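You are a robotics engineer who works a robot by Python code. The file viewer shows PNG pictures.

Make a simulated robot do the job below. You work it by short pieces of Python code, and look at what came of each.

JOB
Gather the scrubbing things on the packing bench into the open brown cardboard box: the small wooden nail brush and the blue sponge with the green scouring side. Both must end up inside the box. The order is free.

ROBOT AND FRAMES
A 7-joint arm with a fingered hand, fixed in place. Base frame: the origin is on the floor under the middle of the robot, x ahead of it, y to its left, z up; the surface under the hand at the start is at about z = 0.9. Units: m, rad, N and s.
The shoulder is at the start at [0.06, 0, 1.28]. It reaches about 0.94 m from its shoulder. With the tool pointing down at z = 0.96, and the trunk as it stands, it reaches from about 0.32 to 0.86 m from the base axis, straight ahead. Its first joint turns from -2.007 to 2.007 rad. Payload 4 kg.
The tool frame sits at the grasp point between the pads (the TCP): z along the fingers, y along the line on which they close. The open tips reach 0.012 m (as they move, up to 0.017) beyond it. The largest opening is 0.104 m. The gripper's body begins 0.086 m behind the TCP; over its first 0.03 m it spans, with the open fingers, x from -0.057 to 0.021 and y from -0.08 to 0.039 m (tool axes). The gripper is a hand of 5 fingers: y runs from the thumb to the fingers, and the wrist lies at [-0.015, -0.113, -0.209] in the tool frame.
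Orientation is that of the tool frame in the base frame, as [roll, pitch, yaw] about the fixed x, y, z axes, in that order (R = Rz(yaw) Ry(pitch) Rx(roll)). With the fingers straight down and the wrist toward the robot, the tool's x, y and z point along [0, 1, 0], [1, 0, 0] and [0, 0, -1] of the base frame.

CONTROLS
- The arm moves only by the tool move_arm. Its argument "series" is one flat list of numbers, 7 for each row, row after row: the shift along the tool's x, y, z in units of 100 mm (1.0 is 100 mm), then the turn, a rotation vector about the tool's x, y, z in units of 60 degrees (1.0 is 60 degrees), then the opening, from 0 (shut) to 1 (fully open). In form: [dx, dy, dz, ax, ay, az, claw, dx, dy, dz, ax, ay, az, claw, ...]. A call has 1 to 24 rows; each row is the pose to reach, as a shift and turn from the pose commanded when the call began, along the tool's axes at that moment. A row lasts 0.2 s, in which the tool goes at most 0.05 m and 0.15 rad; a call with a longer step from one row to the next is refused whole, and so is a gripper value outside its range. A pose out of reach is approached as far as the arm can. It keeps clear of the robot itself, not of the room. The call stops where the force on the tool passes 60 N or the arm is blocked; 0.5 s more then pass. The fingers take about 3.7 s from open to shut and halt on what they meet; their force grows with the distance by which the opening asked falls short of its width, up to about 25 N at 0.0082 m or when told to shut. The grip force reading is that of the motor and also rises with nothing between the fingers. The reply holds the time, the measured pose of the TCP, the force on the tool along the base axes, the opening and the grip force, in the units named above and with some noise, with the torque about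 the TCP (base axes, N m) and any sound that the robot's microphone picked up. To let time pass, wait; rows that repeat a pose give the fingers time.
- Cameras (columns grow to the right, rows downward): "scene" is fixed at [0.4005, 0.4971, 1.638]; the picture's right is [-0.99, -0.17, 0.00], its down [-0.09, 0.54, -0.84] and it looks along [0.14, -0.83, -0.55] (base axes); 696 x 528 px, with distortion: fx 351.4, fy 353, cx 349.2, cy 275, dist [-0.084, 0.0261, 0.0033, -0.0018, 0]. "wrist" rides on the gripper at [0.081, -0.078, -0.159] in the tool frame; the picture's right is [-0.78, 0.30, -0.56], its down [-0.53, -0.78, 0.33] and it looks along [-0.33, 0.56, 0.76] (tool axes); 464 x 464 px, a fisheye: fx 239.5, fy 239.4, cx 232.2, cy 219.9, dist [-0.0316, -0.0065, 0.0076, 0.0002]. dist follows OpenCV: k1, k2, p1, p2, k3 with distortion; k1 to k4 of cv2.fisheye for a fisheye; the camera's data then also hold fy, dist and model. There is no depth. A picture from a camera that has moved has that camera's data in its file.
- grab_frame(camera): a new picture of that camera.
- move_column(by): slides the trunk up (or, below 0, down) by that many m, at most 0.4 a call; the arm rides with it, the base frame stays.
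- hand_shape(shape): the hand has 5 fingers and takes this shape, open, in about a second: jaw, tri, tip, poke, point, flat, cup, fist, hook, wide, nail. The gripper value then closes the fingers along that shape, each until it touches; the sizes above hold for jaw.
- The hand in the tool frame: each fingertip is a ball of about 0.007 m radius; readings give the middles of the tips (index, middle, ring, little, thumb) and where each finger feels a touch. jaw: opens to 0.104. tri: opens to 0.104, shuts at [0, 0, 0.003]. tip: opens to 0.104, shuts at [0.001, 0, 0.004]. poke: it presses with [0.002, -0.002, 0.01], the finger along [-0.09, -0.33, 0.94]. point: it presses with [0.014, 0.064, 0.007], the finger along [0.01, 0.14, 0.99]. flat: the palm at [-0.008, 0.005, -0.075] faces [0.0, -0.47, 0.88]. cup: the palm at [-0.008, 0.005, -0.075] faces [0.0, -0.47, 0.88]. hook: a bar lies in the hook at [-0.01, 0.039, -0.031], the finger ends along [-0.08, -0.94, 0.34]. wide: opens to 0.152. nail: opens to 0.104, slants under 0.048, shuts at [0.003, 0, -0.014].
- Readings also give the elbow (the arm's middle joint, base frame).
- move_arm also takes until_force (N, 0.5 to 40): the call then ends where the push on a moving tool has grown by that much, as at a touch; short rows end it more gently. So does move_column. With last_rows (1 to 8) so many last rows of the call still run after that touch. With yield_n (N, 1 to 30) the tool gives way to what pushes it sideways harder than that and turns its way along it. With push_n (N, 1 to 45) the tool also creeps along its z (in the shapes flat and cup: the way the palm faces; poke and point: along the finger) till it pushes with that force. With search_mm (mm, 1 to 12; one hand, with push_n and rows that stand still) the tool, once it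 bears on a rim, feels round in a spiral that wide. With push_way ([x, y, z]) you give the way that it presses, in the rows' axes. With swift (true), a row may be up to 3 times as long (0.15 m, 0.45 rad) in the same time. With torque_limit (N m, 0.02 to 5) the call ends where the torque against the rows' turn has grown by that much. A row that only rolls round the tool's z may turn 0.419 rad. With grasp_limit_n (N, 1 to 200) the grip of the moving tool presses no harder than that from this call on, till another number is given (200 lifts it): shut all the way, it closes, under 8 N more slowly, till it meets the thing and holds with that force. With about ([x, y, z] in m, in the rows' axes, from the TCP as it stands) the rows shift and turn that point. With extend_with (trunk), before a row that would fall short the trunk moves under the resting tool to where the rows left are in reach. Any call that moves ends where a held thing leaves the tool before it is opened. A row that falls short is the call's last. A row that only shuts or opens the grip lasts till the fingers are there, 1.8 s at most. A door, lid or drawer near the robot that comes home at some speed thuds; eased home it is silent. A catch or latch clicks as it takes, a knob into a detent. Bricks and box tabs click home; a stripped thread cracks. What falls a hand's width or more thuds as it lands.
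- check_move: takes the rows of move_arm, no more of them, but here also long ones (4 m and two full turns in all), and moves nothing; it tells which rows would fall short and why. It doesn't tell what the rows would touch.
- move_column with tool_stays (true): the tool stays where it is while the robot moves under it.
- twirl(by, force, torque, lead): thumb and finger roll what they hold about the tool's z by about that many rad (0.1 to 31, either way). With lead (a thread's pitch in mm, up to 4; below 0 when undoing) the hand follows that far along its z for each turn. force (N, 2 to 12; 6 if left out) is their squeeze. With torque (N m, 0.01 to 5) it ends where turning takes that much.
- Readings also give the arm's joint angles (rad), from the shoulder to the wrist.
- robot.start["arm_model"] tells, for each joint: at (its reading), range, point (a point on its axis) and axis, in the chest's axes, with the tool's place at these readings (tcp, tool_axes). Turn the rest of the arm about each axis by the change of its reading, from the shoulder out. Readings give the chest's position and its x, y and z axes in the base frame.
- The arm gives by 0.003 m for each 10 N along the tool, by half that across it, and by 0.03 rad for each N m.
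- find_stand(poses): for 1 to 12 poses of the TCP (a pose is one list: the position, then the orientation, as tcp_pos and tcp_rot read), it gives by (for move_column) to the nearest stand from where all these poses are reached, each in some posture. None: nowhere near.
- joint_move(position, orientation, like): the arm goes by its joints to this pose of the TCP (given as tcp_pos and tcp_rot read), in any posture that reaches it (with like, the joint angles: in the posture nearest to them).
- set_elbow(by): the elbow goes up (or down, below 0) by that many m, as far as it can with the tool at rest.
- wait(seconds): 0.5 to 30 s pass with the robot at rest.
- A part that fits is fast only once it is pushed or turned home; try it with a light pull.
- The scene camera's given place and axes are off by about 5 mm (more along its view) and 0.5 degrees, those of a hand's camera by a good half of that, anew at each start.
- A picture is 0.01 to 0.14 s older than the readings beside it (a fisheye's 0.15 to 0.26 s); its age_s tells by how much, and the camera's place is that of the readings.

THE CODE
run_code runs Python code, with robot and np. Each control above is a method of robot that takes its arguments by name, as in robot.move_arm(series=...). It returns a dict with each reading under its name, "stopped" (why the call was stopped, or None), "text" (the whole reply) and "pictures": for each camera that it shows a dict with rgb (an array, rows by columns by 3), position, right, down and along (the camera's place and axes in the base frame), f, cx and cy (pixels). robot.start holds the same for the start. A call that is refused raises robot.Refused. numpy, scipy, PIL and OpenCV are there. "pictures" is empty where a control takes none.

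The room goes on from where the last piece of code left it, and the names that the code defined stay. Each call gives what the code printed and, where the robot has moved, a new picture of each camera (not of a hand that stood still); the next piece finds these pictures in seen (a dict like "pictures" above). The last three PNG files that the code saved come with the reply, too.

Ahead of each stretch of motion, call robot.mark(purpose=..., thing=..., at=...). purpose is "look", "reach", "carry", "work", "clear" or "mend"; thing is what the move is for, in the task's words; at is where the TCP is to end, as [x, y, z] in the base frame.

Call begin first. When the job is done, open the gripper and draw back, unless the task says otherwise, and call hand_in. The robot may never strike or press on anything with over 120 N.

Request:
begin()

```text
The code runs in /workdir/runs/start0.
time_s: 0.0
tcp_pos: [0.5474, -0.045, 1.3185]
tcp_rot: [-3.139, 0.0, 1.57]
contact_force: [-0.6, 0.3, 0.4]
torque: [0.02, 0.02, 0.01]
grip_width: 0.1037
finger_force: 0.1
shape: jaw
fingertips: [[0.0058, 0.0587, 0.003], [-0.0108, 0.0591, 0.0039], [-0.0281, 0.0588, -0.0004], [-0.0433, 0.0573, -0.0197], [-0.0004, -0.0594, 0.0025]]
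joint angles: [0.098, 0.119, -0.066, 1.738, 0.173, 0.653, -0.265]
elbow: [0.0993, -0.0045, 1.6268]
trunk travel left (down, up): [-0.86, 0.13]
chest position: [0.0012, 0.0004, 1.28]
chest axes: [[1.0, 0.0, -0.001], [0.0, 1.0, -0.0005], [0.001, 0.0005, 1.0]]
at 0 s; pictures: scene, wrist
```

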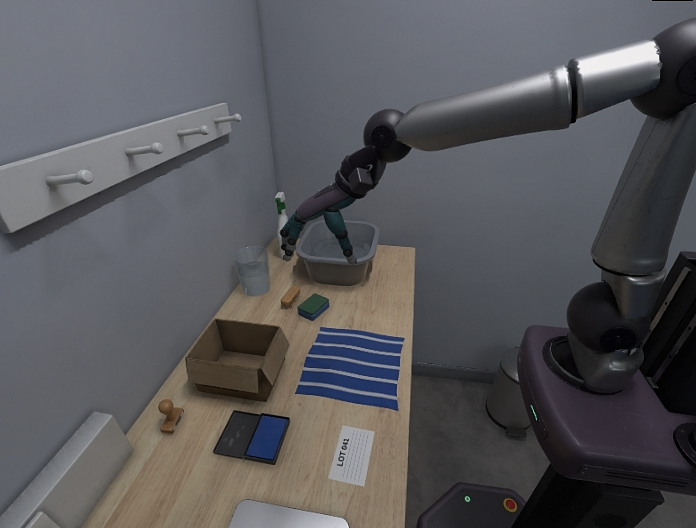

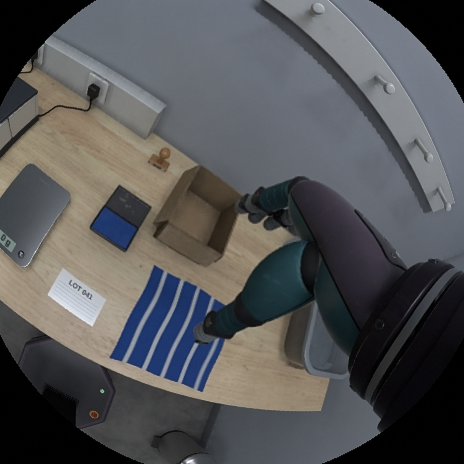

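```python
import cv2, json
from PIL import Image
from scipy.spatial.transform import Rotation as R
S=robot.start
print({k:(v if k not in('pictures',) else None) for k,v in S.items()})
for c,p in S['pictures'].items(): print(c,{k:v for k,v in p.items() if k!='rgb'})
fr=[robot.grab_frame(camera='scene') for i in range(6)]
print(fr[0].keys())
```

```text
{'stopped': None, 'text': 'time_s: 0.0\ntcp_pos: [0.5474, -0.045, 1.3185]\ntcp_rot: [-3.139, 0.0, 1.57]\ncontact_force: [-0.6, 0.3, 0.4]\ntorque: [0.02, 0.02, 0.01]\ngrip_width: 0.1037\nfinger_force: 0.1\nshape: jaw\nfingertips: [[0.0058, 0.0587, 0.003], [-0.0108, 0.0591, 0.0039], [-0.0281, 0.0588, -0.0004], [-0.0433, 0.0573, -0.0197], [-0.0004, -0.0594, 0.0025]]\njoint angles: [0.098, 0.119, -0.066, 1.738, 0.173, 0.653, -0.265]\nelbow: [0.0993, -0.0045, 1.6268]\ntrunk travel left (down, up): [-0.86, 0.13]\nchest position: [0.0012, 0.0004, 1.28]\nchest axes: [[1.0, 0.0, -0.001], [0.0, 1.0, -0.0005], [0.001, 0.0005, 1.0]]', 'time_s': 0.0, 'tcp_pos': [0.5474, -0.045, 1.3185], 'tcp_rot': [-3.139, 0.0, 1.57], 'contact_force': [-0.6, 0.3, 0.4], 'torque': [0.02, 0.02, 0.01], 'grip_width': 0.1037, 'finger_force': 0.1, 'shape': 'jaw', 'fingertips': [[0.0058, 0.0587, 0.003], [-0.0108, 0.0591, 0.0039], [-0.0281, 0.0588, -0.0004], [-0.0433, 0.0573, -0.0197], [-0.0004, -0.0594, 0.0025]], 'joint angles': [0.098, 0.119, -0.066, 1.738, 0.173, 0.653, -0.265], 'elbow': [0.0993, -0.0045, 1.6268], 'trunk travel left (down, up)': [-0.86, 0.13], 'chest position': [0.0012, 0.0004, 1.28], 'chest axes': [[1.0, 0.0, -0.001], [0.0, 1.0, -0.0005], [0.001, 0.0005, 1.0]], 'pictures': None, 'arm_model': {'at': [0.09844, 0.11868, -0.06632, 1.73765, 0.17279, 0.6531, -0.26459], 'range': [[-1.95477, 1.95477], [-0.31416, 2.70526], [-2.56563, 2.56563], [0.03491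, 2.6529], [-2.86234, 2.86234], [-2.00713, 2.00713], [-3.00197, 3.00197]], 'point': [[0.0588, -0.0006, -0.0998], [0.0587, -0.0006, 0.0002], [0.0709, -0.0019, 0.1044], [0.0995, -0.0049, 0.3478], [0.2056, -0.0227, 0.3163], [0.4309, -0.0605, 0.2496], [0.4731, -0.0605, 0.1938]], 'axis': [[0.001, 0.0005, -1.0], [0.0982, 0.9952, 0.0006], [0.1167, -0.0121, 0.9931], [0.1635, 0.9865, -0.0072], [0.9466, -0.1589, -0.2804], [0.2088, 0.9651, 0.158], [0.6027, 0.0002, -0.798]], 'slides': [False, False, False, False, False, False, False], 'tcp': [0.5446, -0.0454, 0.0405], 'tool_axes': [[0.0002, 1.0, 0.0004], [1.0, -0.0002, 0.001], [0.001, 0.0004, -1.0]]}}
scene {'position': array([0.4005, 0.4971, 1.638 ]), 'right': array([-0.9856, -0.1692,  0.    ]), 'down': array([-0.0925,  0.5391, -0.8372]), 'along': array([ 0.1416, -0.8251, -0.5469]), 'f': 351.4, 'cx': 349.2, 'cy': 275.0, 'fy': 353.0, 'dist': array([-0.084 ,  0.0261,  0.0033, -0.0018,  0.    ]), 'model': 'radial', 'age_s': 0.041}
wrist {'position': array([0.4702, 0.0381, 1.4783]), 'right': array([ 0.2976, -0.7752,  0.5571]), 'down': array([-0.7779, -0.5352, -0.3292]), 'along': array([ 0.5534, -0.3354, -0.7624]), 'f': 239.5, 'cx': 232.2, 'cy': 219.9, 'fy': 239.4, 'dist': array([-0.0316, -0.0065,  0.0076,  0.0002]), 'model': 'fisheye', 'age_s': 0.242}
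dict_keys(['stopped', 'text', 'taken', 'pictures'])
at 0 s; pictures: none, as the robot has not moved
```

```python
def grab(cam,n=5):
    fr=[robot.grab_frame(camera=cam)['pictures'][cam] for i in range(n)]
    p=dict(fr[-1]); p['rgb']=np.mean([f['rgb'].astype(float) for f in fr],0).astype(np.uint8); return p
def crop(p,x0,y0,x1,y1,s,name,grid=10,gain=1.0):
    im=p['rgb'][y0:y1,x0:x1]
    im=cv2.resize(im,None,fx=s,fy=s,interpolation=cv2.INTER_CUBIC)
    im=np.clip(255*(im/255.)**(1/gain),0,255).astype(np.uint8).copy()
    if grid:
        for x in range((x0//grid+1)*grid,x1,grid):
            X=int((x-x0+.5)*s); cv2.line(im,(X,0),(X,8),(255,255,0),1); cv2.putText(im,str(x),(X-12,20),0,.38,(255,255,0),1)
        for y in range((y0//grid+1)*grid,y1,grid):
            Y=int((y-y0+.5)*s); cv2.line(im,(0,Y),(8,Y),(255,255,0),1); cv2.putText(im,str(y),(10,Y+4),0,.38,(255,255,0),1)
    Image.fromarray(im).save(name)
def Kof(p): return np.array([[p['f'],0,p['cx']],[0,p['fy'],p['cy']],[0,0,1.]])
def Rof(p): return np.array([p['right'],p['down'],p['along']]).T
def ray(p,u,v):
    pt=np.array([[[u,v]]],float)
    if p['model']=='fisheye': q=cv2.fisheye.undistortPoints(pt,Kof(p),np.array(p['dist'],float))
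    else: q=cv2.undistortPoints(pt,Kof(p),np.array(p['dist'],float))
    d=Rof(p)@np.array([*q[0,0],1]); return np.array(p['position']),d/np.linalg.norm(d)
def onz(p,u,v,z):
    o,d=ray(p,u,v); return o+d*(z-o[2])/d[2]
def proj(p,P):
    P=np.atleast_2d(P).astype(float); Q=(P-p['position'])@Rof(p)
    if p['model']=='fisheye': q,_=cv2.fisheye.projectPoints(Q[None],np.zeros(3),np.zeros(3),Kof(p),np.array(p['dist'],float))
    else: q,_=cv2.projectPoints(Q,np.zeros(3),np.zeros(3),Kof(p),np.array(p['dist'],float))
    return q.reshape(-1,2)
def tri(*obs):
    A=np.zeros((3,3));b=np.zeros(3);rs=[]
    for p,u,v in obs:
        o,d=ray(p,u,v);M=np.eye(3)-np.outer(d,d);A+=M;b+=M@o;rs.append((o,M))
    X=np.linalg.solve(A,b); return X,[float(np.linalg.norm(M@(X-o))) for o,M in rs]
sc0=grab('scene',8); wr0=grab('wrist',8)
crop(sc0,265,270,345,335,12,'a.png')
crop(sc0,170,295,310,415,7,'b.png')
crop(wr0,130,140,280,290,6,'c.png')
```

```text
at 0 s; pictures: a.png, b.png, c.png
```

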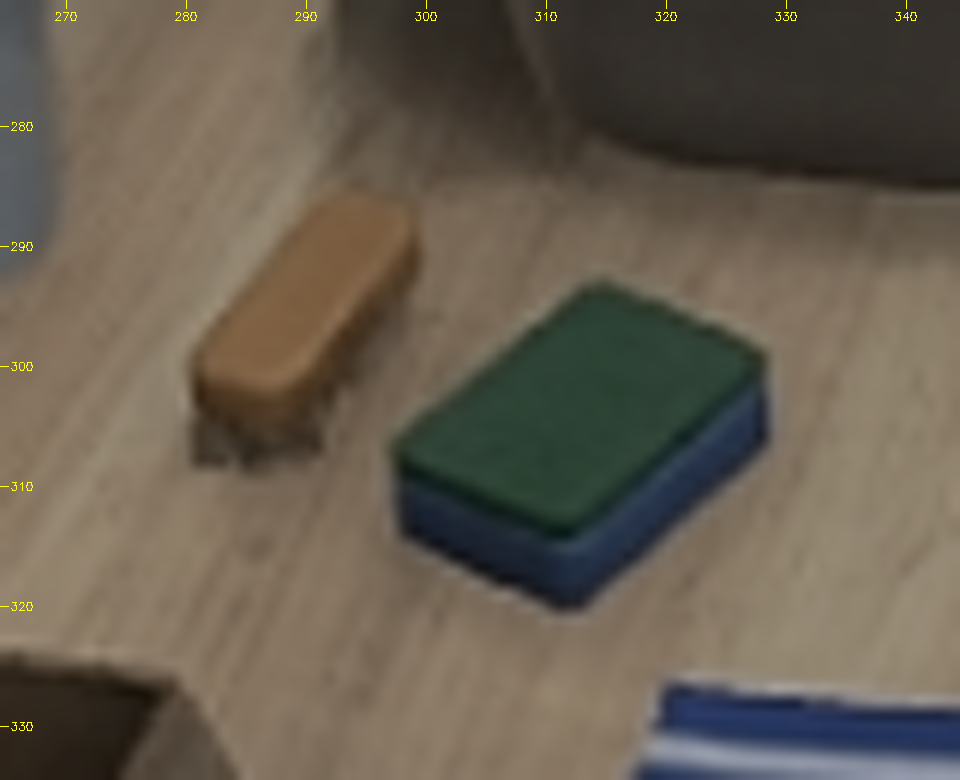

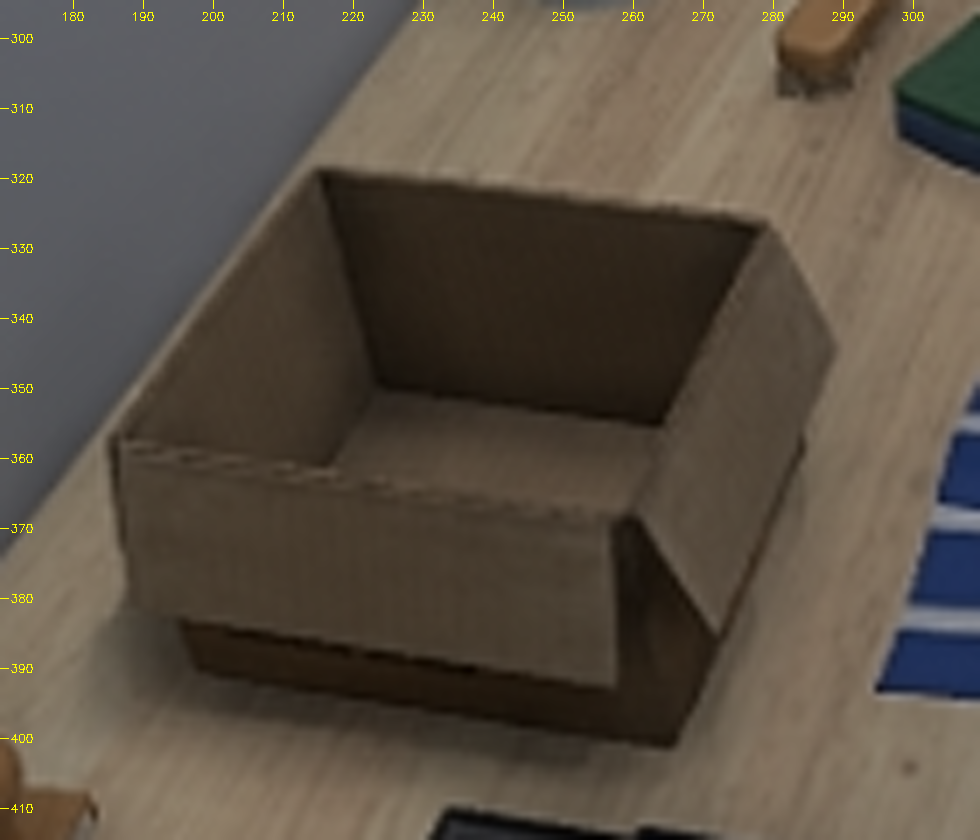

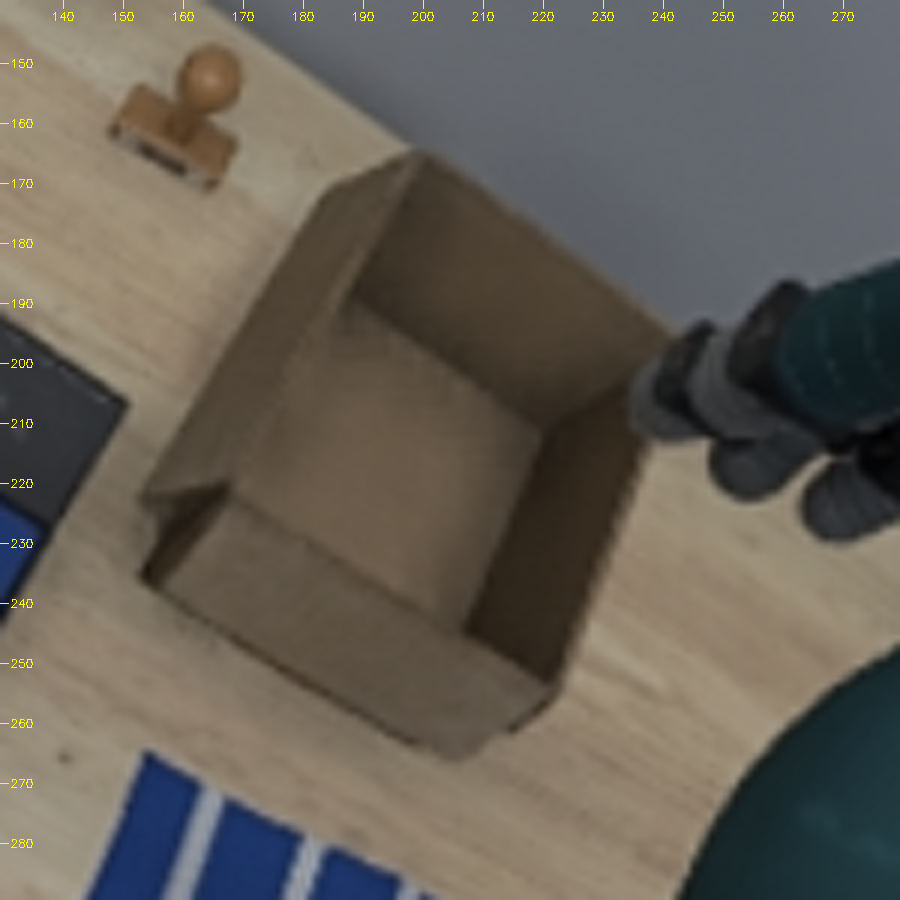

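```python
np.set_printoptions(precision=4,suppress=True)
for n,a,b in [('NL',(186,357),(200,164.5)),('NR',(259.5,368),(167.5,220)),('FR',(279,326),(222.5,254)),('floorFL',(223.3,349.8),(220,211)),('cloth',(294.8,393.3),(153.8,264.5)),('knot',(299.4,404.2),(140.3,265.7)),('botNR',(266,401),(153,235.5)),('cloth2',(398,410),(110.5,357))]:
    print(n,tri((sc0,*a),(wr0,*b)))
print('FL',onz(sc0,215,319,0.985))
for z in (0.9,):
  print('sponge bottom',[onz(sc0,*q,z) for q in [(298,313.5),(311.7,320.5),(328.7,306)]])
  print('brush bottom',[onz(sc0,*q,z) for q in [(281,308),(291,308)]])
for z in (0.925,0.93,0.935):
  print(z,'sponge top',[onz(sc0,*q,z) for q in [(296.8,306.8),(311.5,313.3),(328.8,299),(314.2,292.5)]])
  print(z,'brush top',[onz(sc0,*q,z) for q in [(279.7,300.5),(288.3,302.3),(300.2,286.8),(292,285)]])
print('glass',onz(sc0,257,290,.9),'tub',onz(sc0,312,279,.9),onz(sc0,360,284,.9), 'spray',onz(sc0,286,258,.9))
crop(sc0,220,180,400,330,5,'a.png',gain=1.3)
crop(wr0,240,200,400,420,4,'b.png',gain=1.3)
```

```text
NL (array([ 0.8945, -0.0234,  1.0127]), [0.001636336422113872, 0.001636336422113759])
NR (array([ 0.7048, -0.0226,  1.0139]), [0.003213570792811995, 0.0032135707928118867])
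FR (array([ 0.7099, -0.176 ,  1.0086]), [0.0023622780289713325, 0.0023622780289715936])
floorFL (array([ 0.8927, -0.168 ,  0.8951]), [0.0019133327569001348, 0.0019133327569000403])
cloth (array([ 0.6414, -0.0622,  0.8861]), [0.0015474899028184788, 0.001547489902818724])
knot (array([ 0.6203, -0.0324,  0.8854]), [0.0015028902218468853, 0.0015028902218467343])
botNR (array([ 0.7071, -0.0246,  0.8889]), [0.0027805551793695198, 0.002780555179369673])
cloth2 (array([ 0.3734, -0.0587,  0.8823]), [0.001533038270464225, 0.0015330382704642166])
FL [ 0.9116 -0.1962  0.985 ]
sponge bottom [array([ 0.7188, -0.3604,  0.9   ]), array([ 0.6652, -0.3341,  0.9   ]), array([ 0.6277, -0.4164,  0.9   ])]
brush bottom [array([ 0.7837, -0.3784,  0.9   ]), array([ 0.7504, -0.3842,  0.9   ])]
0.925 sponge top [array([ 0.7217, -0.3636,  0.925 ]), array([ 0.6659, -0.3397,  0.925 ]), array([ 0.6278, -0.4224,  0.925 ]), array([ 0.6855, -0.45  ,  0.925 ])]
0.925 brush top [array([ 0.7882, -0.3863,  0.925 ]), array([ 0.7566, -0.3818,  0.925 ]), array([ 0.7429, -0.4747,  0.925 ]), array([ 0.7749, -0.4804,  0.925 ])]
0.93 sponge top [array([ 0.7195, -0.3576,  0.93  ]), array([ 0.664 , -0.3338,  0.93  ]), array([ 0.6262, -0.4159,  0.93  ]), array([ 0.6835, -0.4433,  0.93  ])]
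0.93 brush top [array([ 0.7855, -0.3801,  0.93  ]), array([ 0.7541, -0.3757,  0.93  ]), array([ 0.7405, -0.4679,  0.93  ]), array([ 0.7723, -0.4736,  0.93  ])]
0.935 sponge top [array([ 0.7172, -0.3515,  0.935 ]), array([ 0.6621, -0.3279,  0.935 ]), array([ 0.6246, -0.4095,  0.935 ]), array([ 0.6815, -0.4367,  0.935 ])]
0.935 brush top [array([ 0.7827, -0.3739,  0.935 ]), array([ 0.7516, -0.3695,  0.935 ]), array([ 0.7381, -0.461 ,  0.935 ]), array([ 0.7696, -0.4667,  0.935 ])]
glass [ 0.904  -0.4629  0.9   ] tub [ 0.7254 -0.5655  0.9   ] [ 0.542  -0.5634  0.9   ] spray [ 0.8723 -0.699   0.9   ]
at 0 s; pictures: a.png, b.png
```

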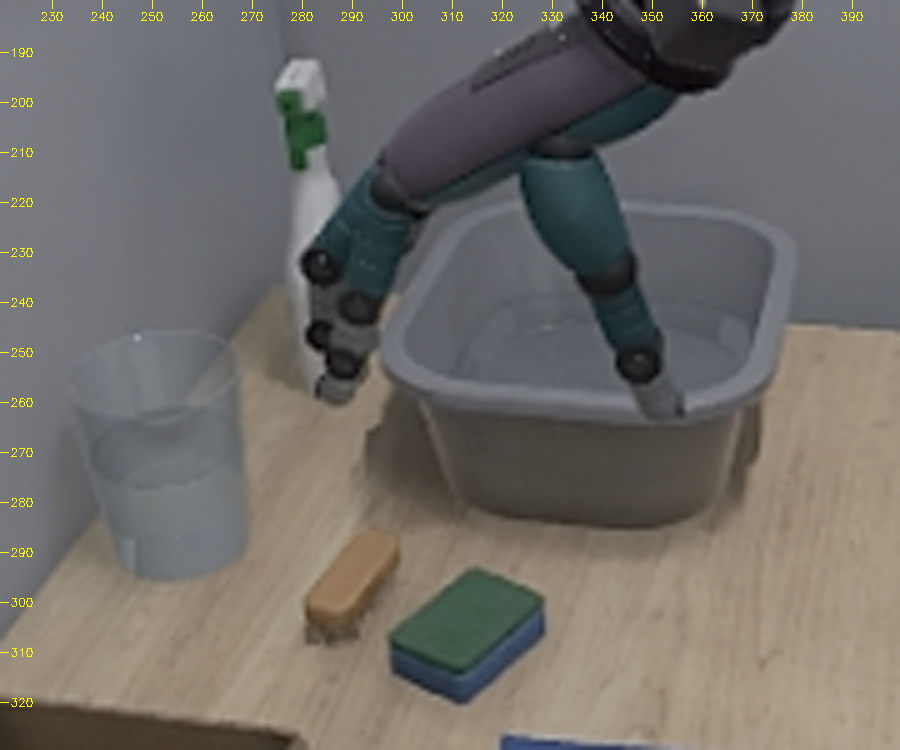

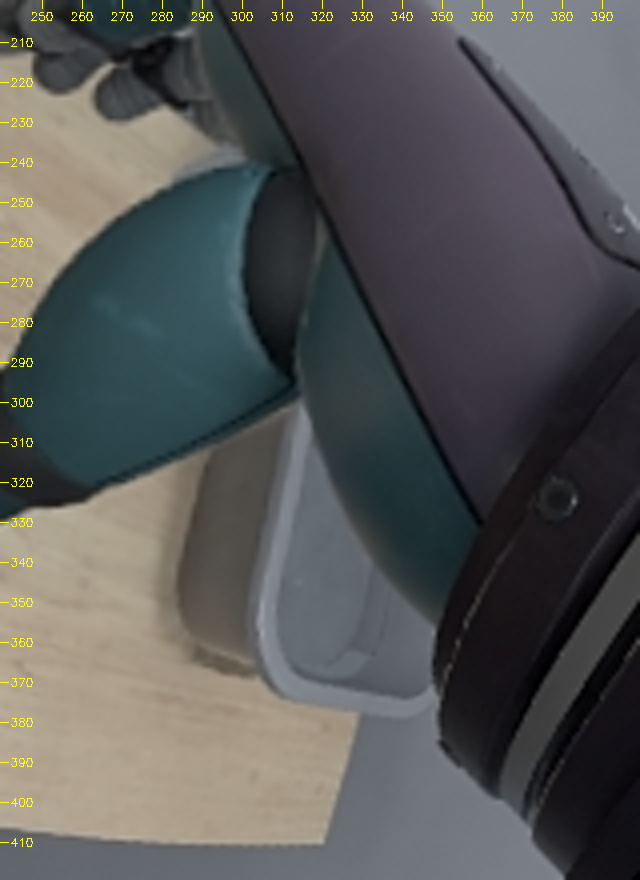

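```python
def Rt(yaw_deg,tilt_deg=0,side_deg=0):
    # tool y along heading yaw; tilt>0 : fingers point away from robot
    R0=np.array([[0,1,0],[1,0,0],[0,0,-1.]]).T
    return R.from_euler('z',yaw_deg,degrees=True)*R.from_euler('y',-tilt_deg,degrees=True)*R.from_euler('x',side_deg,degrees=True)*R.from_matrix(R0)
def pose(p,r): return [float(x) for x in p]+[float(x) for x in r.as_euler('xyz')]
print(Rt(0,15).as_matrix())
P={'sp':pose([.68,-.39,.90],Rt(-24)),'br':pose([.772,-.435,.90],Rt(-8)),'box':pose([.79,-.1,.91],Rt(0)),'boxup':pose([.79,-.1,1.07],Rt(0)),'box2':pose([.85,-.08,.91],Rt(0,10)),'box2up':pose([.84,-.08,1.07],Rt(0,10)),'brup':pose([.76,-.42,1.07],Rt(-8,5))}
for k,v in P.items(): print(k,robot.find_stand(poses=[v])['text'])
print(robot.find_stand(poses=list(P.values())))
print('tub rim',tri((sc0,368,261),(wr0,307,371)))
for z in (1.0,1.02): print([onz(sc0,*q,z) for q in [(298,254),(305,258),(330,262),(360,264)]],[onz(wr0,*q,z) for q in [(309,303),(302,350)]])
print('corner',tri((sc0,415,247),(wr0,320.5,410.5)))
```

```text
[[ 0.      0.9659  0.2588]
 [ 1.      0.      0.    ]
 [ 0.      0.2588 -0.9659]]
sp by: -0.1
br by: None
box by: -0.1
boxup by: 0.0
box2 by: -0.1
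box2up by: 0.0
brup by: None
{'stopped': None, 'text': 'by: None', 'by': None, 'pictures': {}}
tub rim (array([ 0.5157, -0.6297,  0.9646]), [0.006979676596576446, 0.006979676596576595])
[array([ 0.7741, -0.5718,  1.    ]), array([ 0.7408, -0.5482,  1.    ]), array([ 0.6464, -0.5361,  1.    ]), array([ 0.5404, -0.5407,  1.    ])] [array([ 0.721 , -0.5212,  1.    ]), array([ 0.5684, -0.5368,  1.    ])]
[array([ 0.7624, -0.5383,  1.02  ]), array([ 0.7302, -0.5154,  1.02  ]), array([ 0.6387, -0.5037,  1.02  ]), array([ 0.536 , -0.5081,  1.02  ])] [array([ 0.7105, -0.4978,  1.02  ]), array([ 0.5643, -0.5128,  1.02  ])]
corner (array([ 0.3425, -0.9306,  0.8766]), [0.00020366234433706078, 0.00020366234433747413])
at 0 s; pictures: scene, wrist
```

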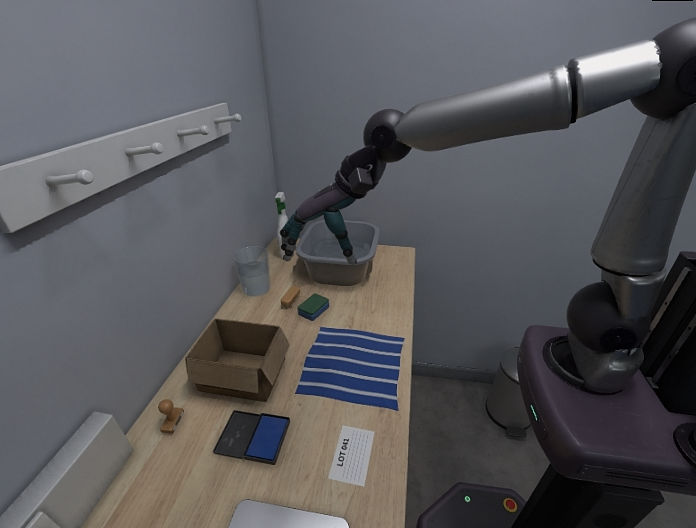

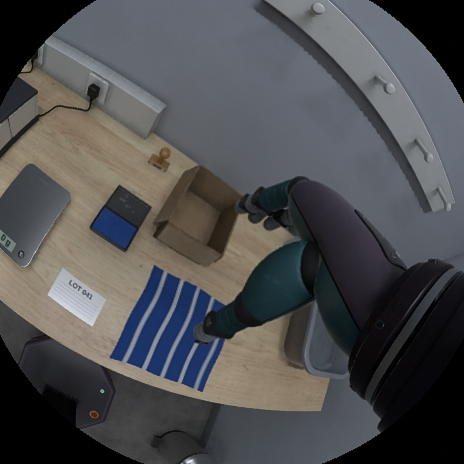

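```python
AM=S['arm_model']; pts=np.array(AM['point']); axs=np.array(AM['axis']); q0=np.array(AM['at'])
print('upper',np.linalg.norm(pts[3]-pts[1]),'fore',np.linalg.norm(pts[5]-pts[3]))
W=np.array([-0.015,-0.113,-0.209])
def wd(p,r,dz=0): return np.linalg.norm(np.array(p)+r.apply(W)-np.array([.06,0,1.28+dz]))
for yaw,t,s in [(-8,0,0),(-8,10,0),(-8,10,-5),(-8,10,-10),(-8,15,0),(-8,15,-5),(-12,10,0),(-8,20,0),(-8,5,-5)]:
    r=Rt(yaw,t,s);p=[.772,-.435,.905]
    print(yaw,t,s,r.apply([0,0,1]),round(wd(p,r,-.15),3),robot.find_stand(poses=[pose(p,r)])['text'])
for k,v in P.items(): print(k,wd(v[:3],R.from_euler('xyz',v[3:]),0),wd(v[:3],R.from_euler('xyz',v[3:]),-.1))
```

```text
upper 0.3500126997695941 fore 0.350086503595897
-8 0 0 [ 0.  0. -1.] 0.739 by: None
-8 10 0 [ 0.172  -0.0242 -0.9848] 0.71 by: None
-8 10 -5 [ 0.1592 -0.1104 -0.9811] 0.701 by: None
-8 10 -10 [ 0.1452 -0.1958 -0.9698] 0.693 by: None
-8 15 0 [ 0.2563 -0.036  -0.9659] 0.697 by: None
-8 15 -5 [ 0.2432 -0.1222 -0.9623] 0.688 by: None
-12 10 0 [ 0.1699 -0.0361 -0.9848] 0.704 by: None
-8 20 0 [ 0.3387 -0.0476 -0.9397] 0.686 by: None
-8 5 -5 [ 0.0738 -0.0984 -0.9924] 0.715 by: None
sp 0.6465310688958623 0.6275367901945083
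br 0.7585025628353823 0.7423787024341707
box 0.6479467570719063 0.630583063521373
boxup 0.6276264812768817 0.6353857096284115
box2 0.6749188218472406 0.6547945718653332
box2up 0.6399623078003445 0.6440436869233178
brup 0.7048494793402139 0.7102703760683734
at 0 s; pictures: scene, wrist
```

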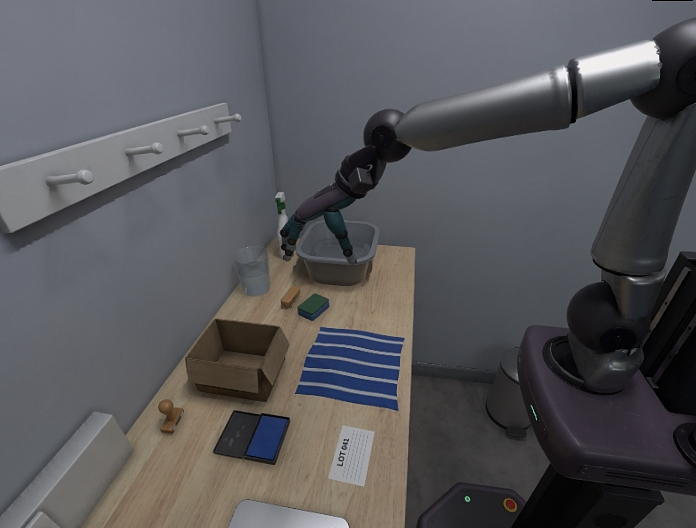

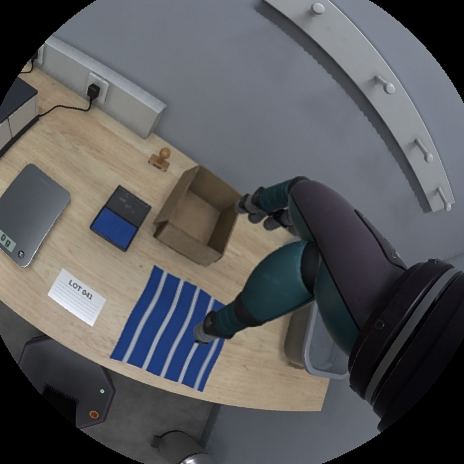

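```python
from scipy.spatial.transform import Slerp
from scipy.ndimage import gaussian_filter1d
last=S
cmd={'p':np.array(S['tcp_pos']),'r':R.from_euler('xyz',S['tcp_rot']),'g':1.0}
def sync(r):
    global last
    last=r; cmd['p']=np.array(r['tcp_pos']); cmd['r']=R.from_euler('xyz',r['tcp_rot'])
def row(p,r,g):
    return list(cmd['r'].inv().apply(np.array(p)-cmd['p'])/0.1)+list((cmd['r'].inv()*r).as_rotvec()/np.radians(60))+[float(np.clip(g,0,1))]
def plan(wps,step=0.04,blend=0.02,ease=True):
    Ps=[cmd['p']]+[np.array(w[0],float) for w in wps]; Rs=[cmd['r']]+[w[1] for w in wps]; G=[cmd['g']]+[w[2] for w in wps]
    L=[max(np.linalg.norm(Ps[i+1]-Ps[i]),(Rs[i].inv()*Rs[i+1]).magnitude()/3*1.05,1e-4) for i in range(len(wps))]
    s=np.r_[0,np.cumsum(L)]; N=600; u=np.linspace(0,s[-1],N)
    X=np.array([np.interp(u,s,[p[k] for p in Ps]) for k in range(3)]).T
    if len(wps)>1 and blend>0:
        ext=np.vstack([2*X[0]-X[:0:-1],X,2*X[-1]-X[-2::-1]]); X=gaussian_filter1d(ext,blend/(u[1]),axis=0)[N-1:2*N-1]
    n=int(np.ceil(s[-1]/step+(1.6 if ease else 0))); w=np.ones(n)
    if ease and n>=4: w[0]=w[-1]=.4; w[1]=w[-2]=.8
    t=np.clip(np.cumsum(w)/w.sum()*s[-1],0,s[-1]); sl=Slerp(s,R.concatenate(Rs))
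    return [(np.array([np.interp(a,u,X[:,k]) for k in range(3)]),sl(a),np.interp(a,s,G)) for a in t]
def ser(pl): return [float(x) for q in pl for x in row(*q)]
def run(pl,**kw):
    r=robot.move_arm(series=ser(pl),**kw); cmd['g']=pl[-1][2]; sync(r); print(r['text']); return r
print('chest front',onz(sc0,523,345,1.12),onz(sc0,555,465,1.12))
robot.mark(purpose='reach',thing='blue sponge with the green scouring side',at=[.675,-.385,1.0])
r=robot.move_column(by=-0.15); sync(r); print(r['tcp_pos'],r['stopped'])
pl=plan([([.675,-.385,1.0],Rt(-24),0.86)])
print(len(pl),robot.check_move(series=ser(pl))['text'])
r=run(pl)
sc1=grab('scene');wr1=grab('wrist',8)
crop(wr1,130,160,330,360,5,'a.png',gain=1.2)
```

```text
chest front [ 0.128  -0.0831  1.12  ] [0.1378 0.1777 1.12  ]
[0.5468, -0.044, 1.1704] None
12 every row is in reach
fingertips at the last pose, as now bent (base frame): [[0.73, -0.403, 0.996], [0.724, -0.419, 0.995], [0.717, -0.435, 0.999], [0.709, -0.448, 1.018], [0.621, -0.361, 0.997]]
time_s: 6.0
tcp_pos: [0.6758, -0.3867, 0.9986]
tcp_rot: [-3.141, -0.007, 1.155]
contact_force: [0.2, -0.1, 0.1]
torque: [0.01, 0.01, 0.01]
grip_width: 0.088
finger_force: 0.1
shape: jaw
fingertips: [[0.005, 0.0519, 0.0046], [-0.0109, 0.0515, 0.0043], [-0.0272, 0.0516, -0.0004], [-0.0431, 0.052, -0.0165], [0.0001, -0.0514, 0.003]]
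joint angles: [0.546, 0.969, -0.148, 0.958, 0.415, 0.611, -0.44]
elbow: [0.308, -0.1488, 1.3282]
joints allow a turn about the tool's z of: [1.396, -0.873]
trunk travel left (down, up): [-0.71, 0.28]
chest position: [0.0018, -0.0012, 1.1307]
chest axes: [[1.0, 0.0, -0.0019], [0.0, 1.0, 0.0006], [0.0019, -0.0006, 1.0]]
at 6 s; pictures: scene, wrist, a.png
```

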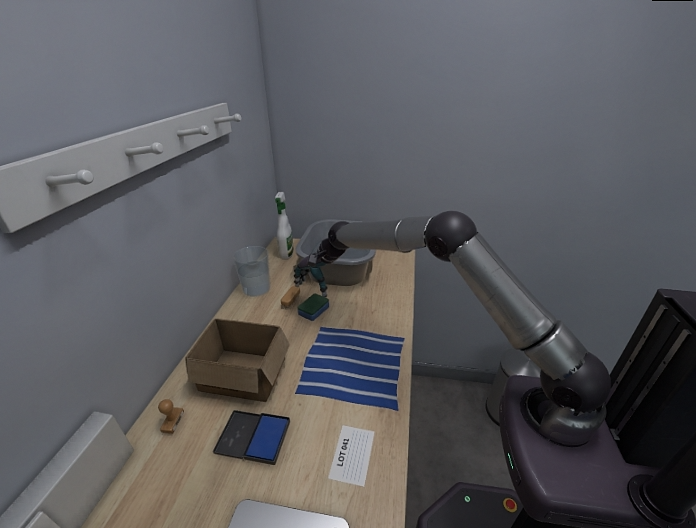

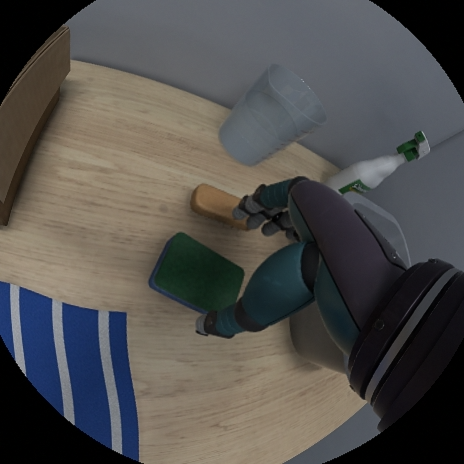

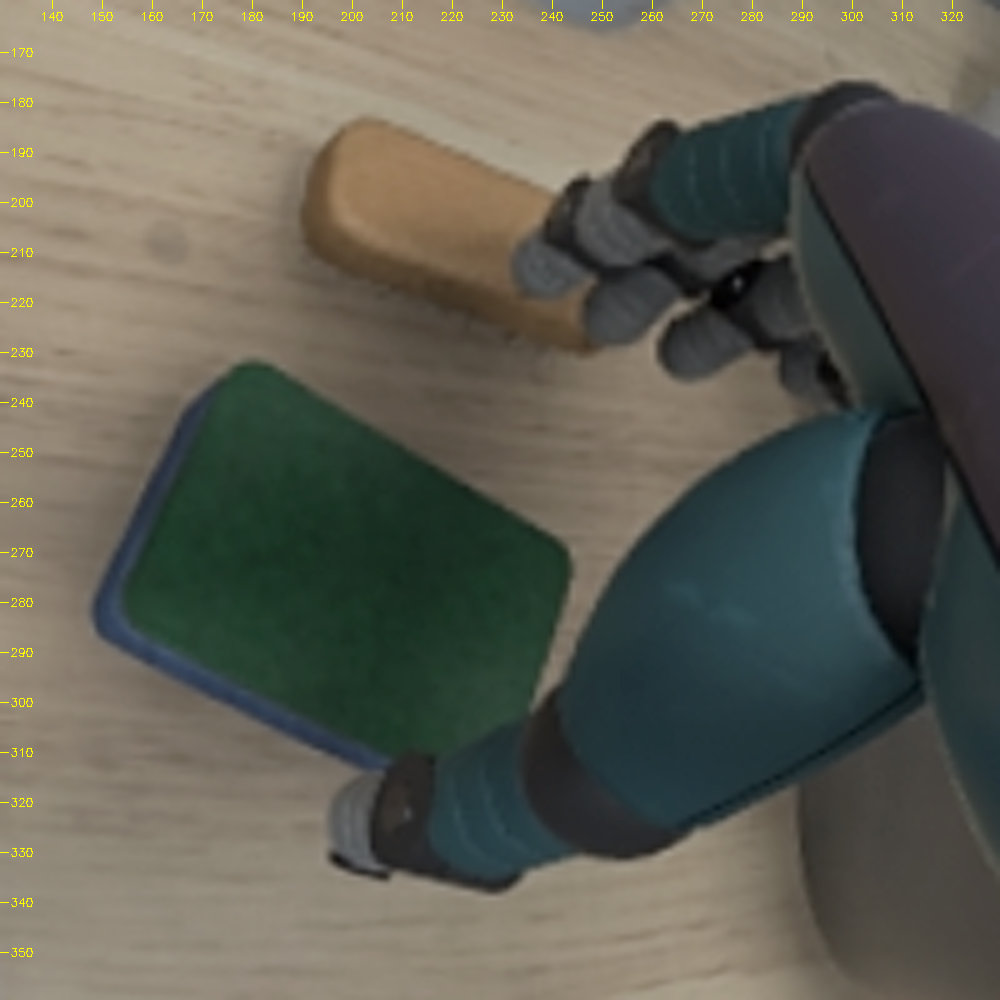

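```python
def tipsW(r): return np.array(r['tcp_pos'])+R.from_euler('xyz',r['tcp_rot']).apply(r['fingertips'])
r1=r
print('tips in wrist',proj(wr1,tipsW(r)))
print('tips in scene0',proj(sc0,tipsW(S)))
for n,a,b in [('spA',(296.8,306.8),(179.5,229)),('spB',(311.5,313.3),(153,282)),('spD',(314.2,292.5),(245.5,270)),('cloth',(319.8,326.3),(127,312)),('knot',(286,315.5),(163,208))]:
    print(n,tri((sc0,*a),(wr1,*b)))
def ortho(p,z,x0,x1,y0,y1,res=0.001):
    xs=np.arange(x1,x0,-res); ys=np.arange(y1,y0,-res)
    X,Y=np.meshgrid(xs,ys,indexing='ij'); q=proj(p,np.c_[X.ravel(),Y.ravel(),np.full(X.size,z)]).astype(np.float32)
    return cv2.remap(p['rgb'],q[:,0].reshape(X.shape),q[:,1].reshape(X.shape),cv2.INTER_CUBIC)
Image.fromarray(np.vstack([ortho(p,.887,.3,.95,-.65,.05,.0015) for p in (sc0,wr0,wr1)])).save('a.png')
crop(wr1,0,270,150,400,6,'b.png')
crop(wr0,100,250,250,400,6,'c.png')
```

```text
tips in wrist [[238.7337 214.3041]
 [251.6244 223.6187]
 [267.2147 230.9148]
 [290.312  234.0666]
 [205.3766 323.2517]]
tips in scene0 [[288.6687 254.3735]
 [291.2573 250.4417]
 [293.964  244.1446]
 [296.2236 231.6507]
 [352.263  257.7618]]
spA (array([ 0.7285, -0.3747,  0.9166]), [0.0026888608140029743, 0.002688860814002805])
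spB (array([ 0.6677, -0.3453,  0.9202]), [6.238617109346576e-07, 6.238617110955891e-07])
spD (array([ 0.692 , -0.4712,  0.909 ]), [0.00013126667922233563, 0.00013126667922254531])
cloth (array([ 0.6355, -0.323 ,  0.8898]), [0.0008093792428635946, 0.0008093792428634832])
knot (array([ 0.7649, -0.3619,  0.8854]), [0.0029721419356380815, 0.002972141935637997])
at 6 s; pictures: a.png, b.png, c.png
```

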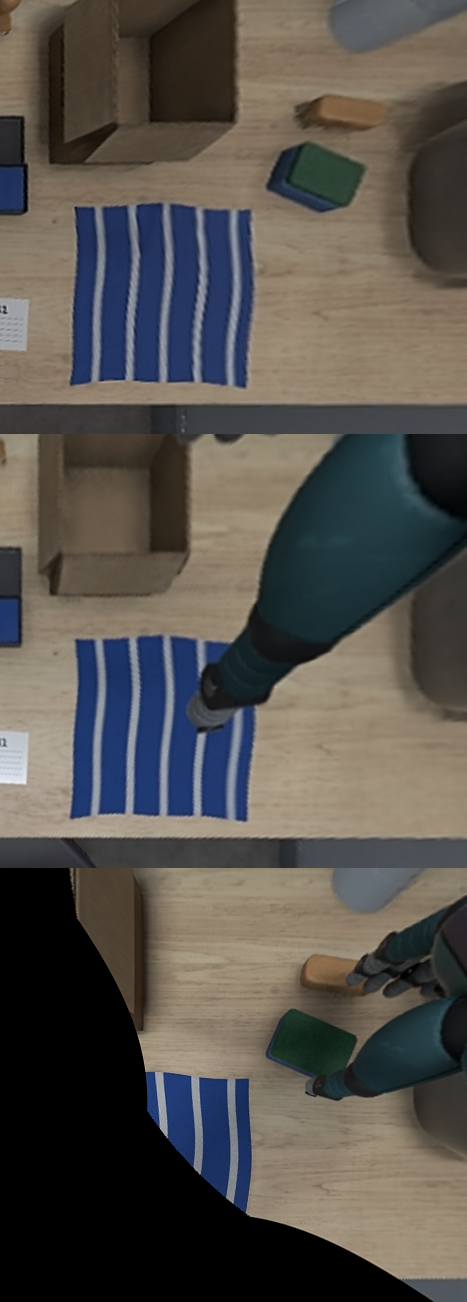

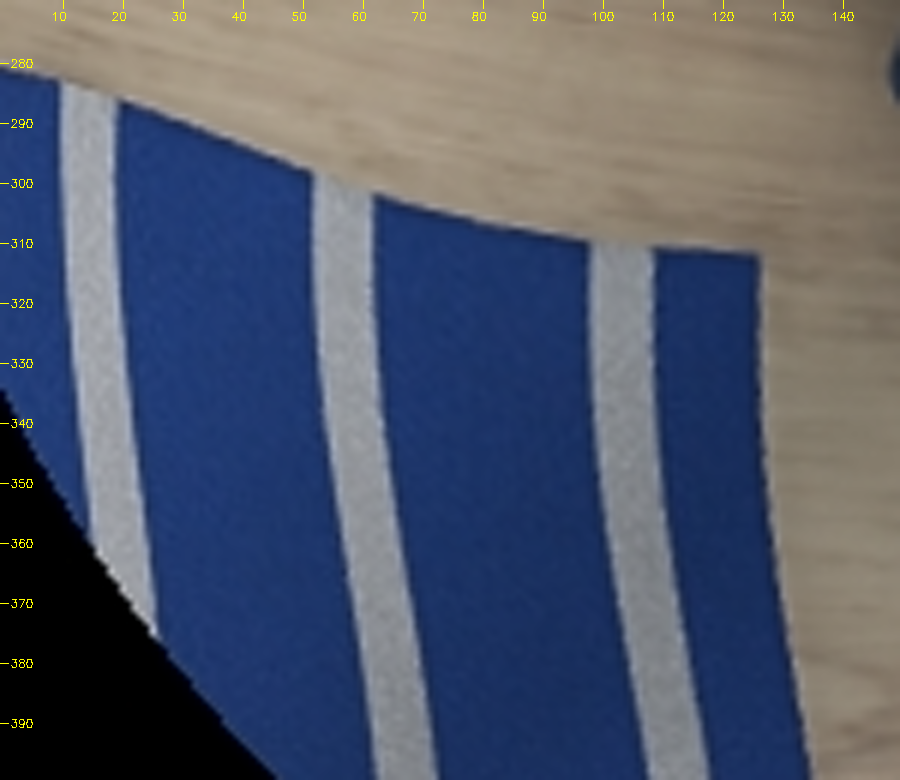

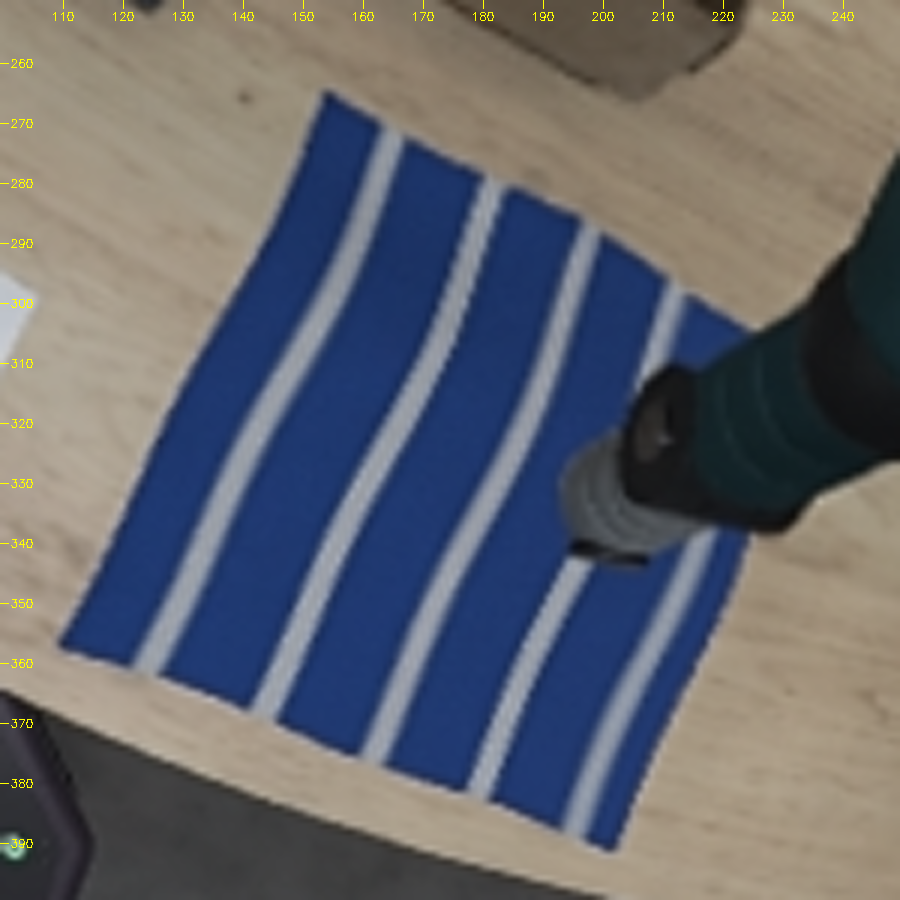

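```python
print(tri((wr0,198.3,286.7),(wr1,14.5,284.3)),tri((wr0,212.8,296.7),(wr1,56.7,300)))
for z in (.915,.92,.925):
    A,B,D=[onz(wr1,*q,z) for q in [(179,229.3),(152,283),(245.7,269.5)]]
    print(z,A,B,D,'c',(B+D)/2,np.linalg.norm(A-B),np.linalg.norm(A-D),np.degrees(np.arctan2(*(A-B)[1::-1])),np.degrees(np.arctan2(*(A-D)[1::-1])))
    print(' brush',[onz(wr1,*q,z) for q in [(201,181),(192,203),(240,198),(232,218)]])
print('sp bottom',onz(wr1,146.5,285,.887))
```

```text
(array([ 0.6446, -0.1931,  0.9016]), [0.00020866470939154063, 0.00020866470939161417]) (array([ 0.6381, -0.2439,  0.901 ]), [0.0004889949828693383, 0.00048899498286926])
0.915 [ 0.7315 -0.3749  0.915 ] [ 0.6672 -0.3456  0.915 ] [ 0.6915 -0.467   0.915 ] c [ 0.6793 -0.4063  0.915 ] 0.07066327757999566 0.10039762995298164 -24.462264251226507 66.53403642120217
 brush [array([ 0.8041, -0.4024,  0.915 ]), array([ 0.7687, -0.3905,  0.915 ]), array([ 0.794 , -0.4647,  0.915 ]), array([ 0.76  , -0.4493,  0.915 ])]
0.92 [ 0.7295 -0.373   0.92  ] [ 0.6665 -0.3443  0.92  ] [ 0.6904 -0.4632  0.92  ] c [ 0.6785 -0.4038  0.92  ] 0.06921347705517009 0.09833776885423358 -24.46226425122646 66.53403642120219
 brush [array([ 0.8006, -0.3999,  0.92  ]), array([ 0.766 , -0.3883,  0.92  ]), array([ 0.7908, -0.461 ,  0.92  ]), array([ 0.7575, -0.4459,  0.92  ])]
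0.925 [ 0.7276 -0.3711  0.925 ] [ 0.6659 -0.343   0.925 ] [ 0.6893 -0.4594  0.925 ] c [ 0.6776 -0.4012  0.925 ] 0.06776367653034455 0.09627790775548545 -24.4622642512265 66.53403642120219
 brush [array([ 0.7972, -0.3975,  0.925 ]), array([ 0.7633, -0.3861,  0.925 ]), array([ 0.7875, -0.4573,  0.925 ]), array([ 0.7549, -0.4425,  0.925 ])]
sp bottom [ 0.6677 -0.3462  0.887 ]
at 6 s; pictures: none, as the robot has not moved
```

```python
crop(sc0,270,225,370,275,10,'a.png',gain=1.3)
crop(sc0,285,318,415,418,8,'b.png')
crop(sc1,275,250,345,325,12,'c.png',gain=1.3)
print(proj(sc1,tipsW(r1)))
```

```text
[[297.5572 282.391 ]
 [300.8164 280.089 ]
 [303.8904 276.6095]
 [306.5623 270.2954]
 [323.8493 291.5896]]
at 6 s; pictures: a.png, b.png, c.png
```

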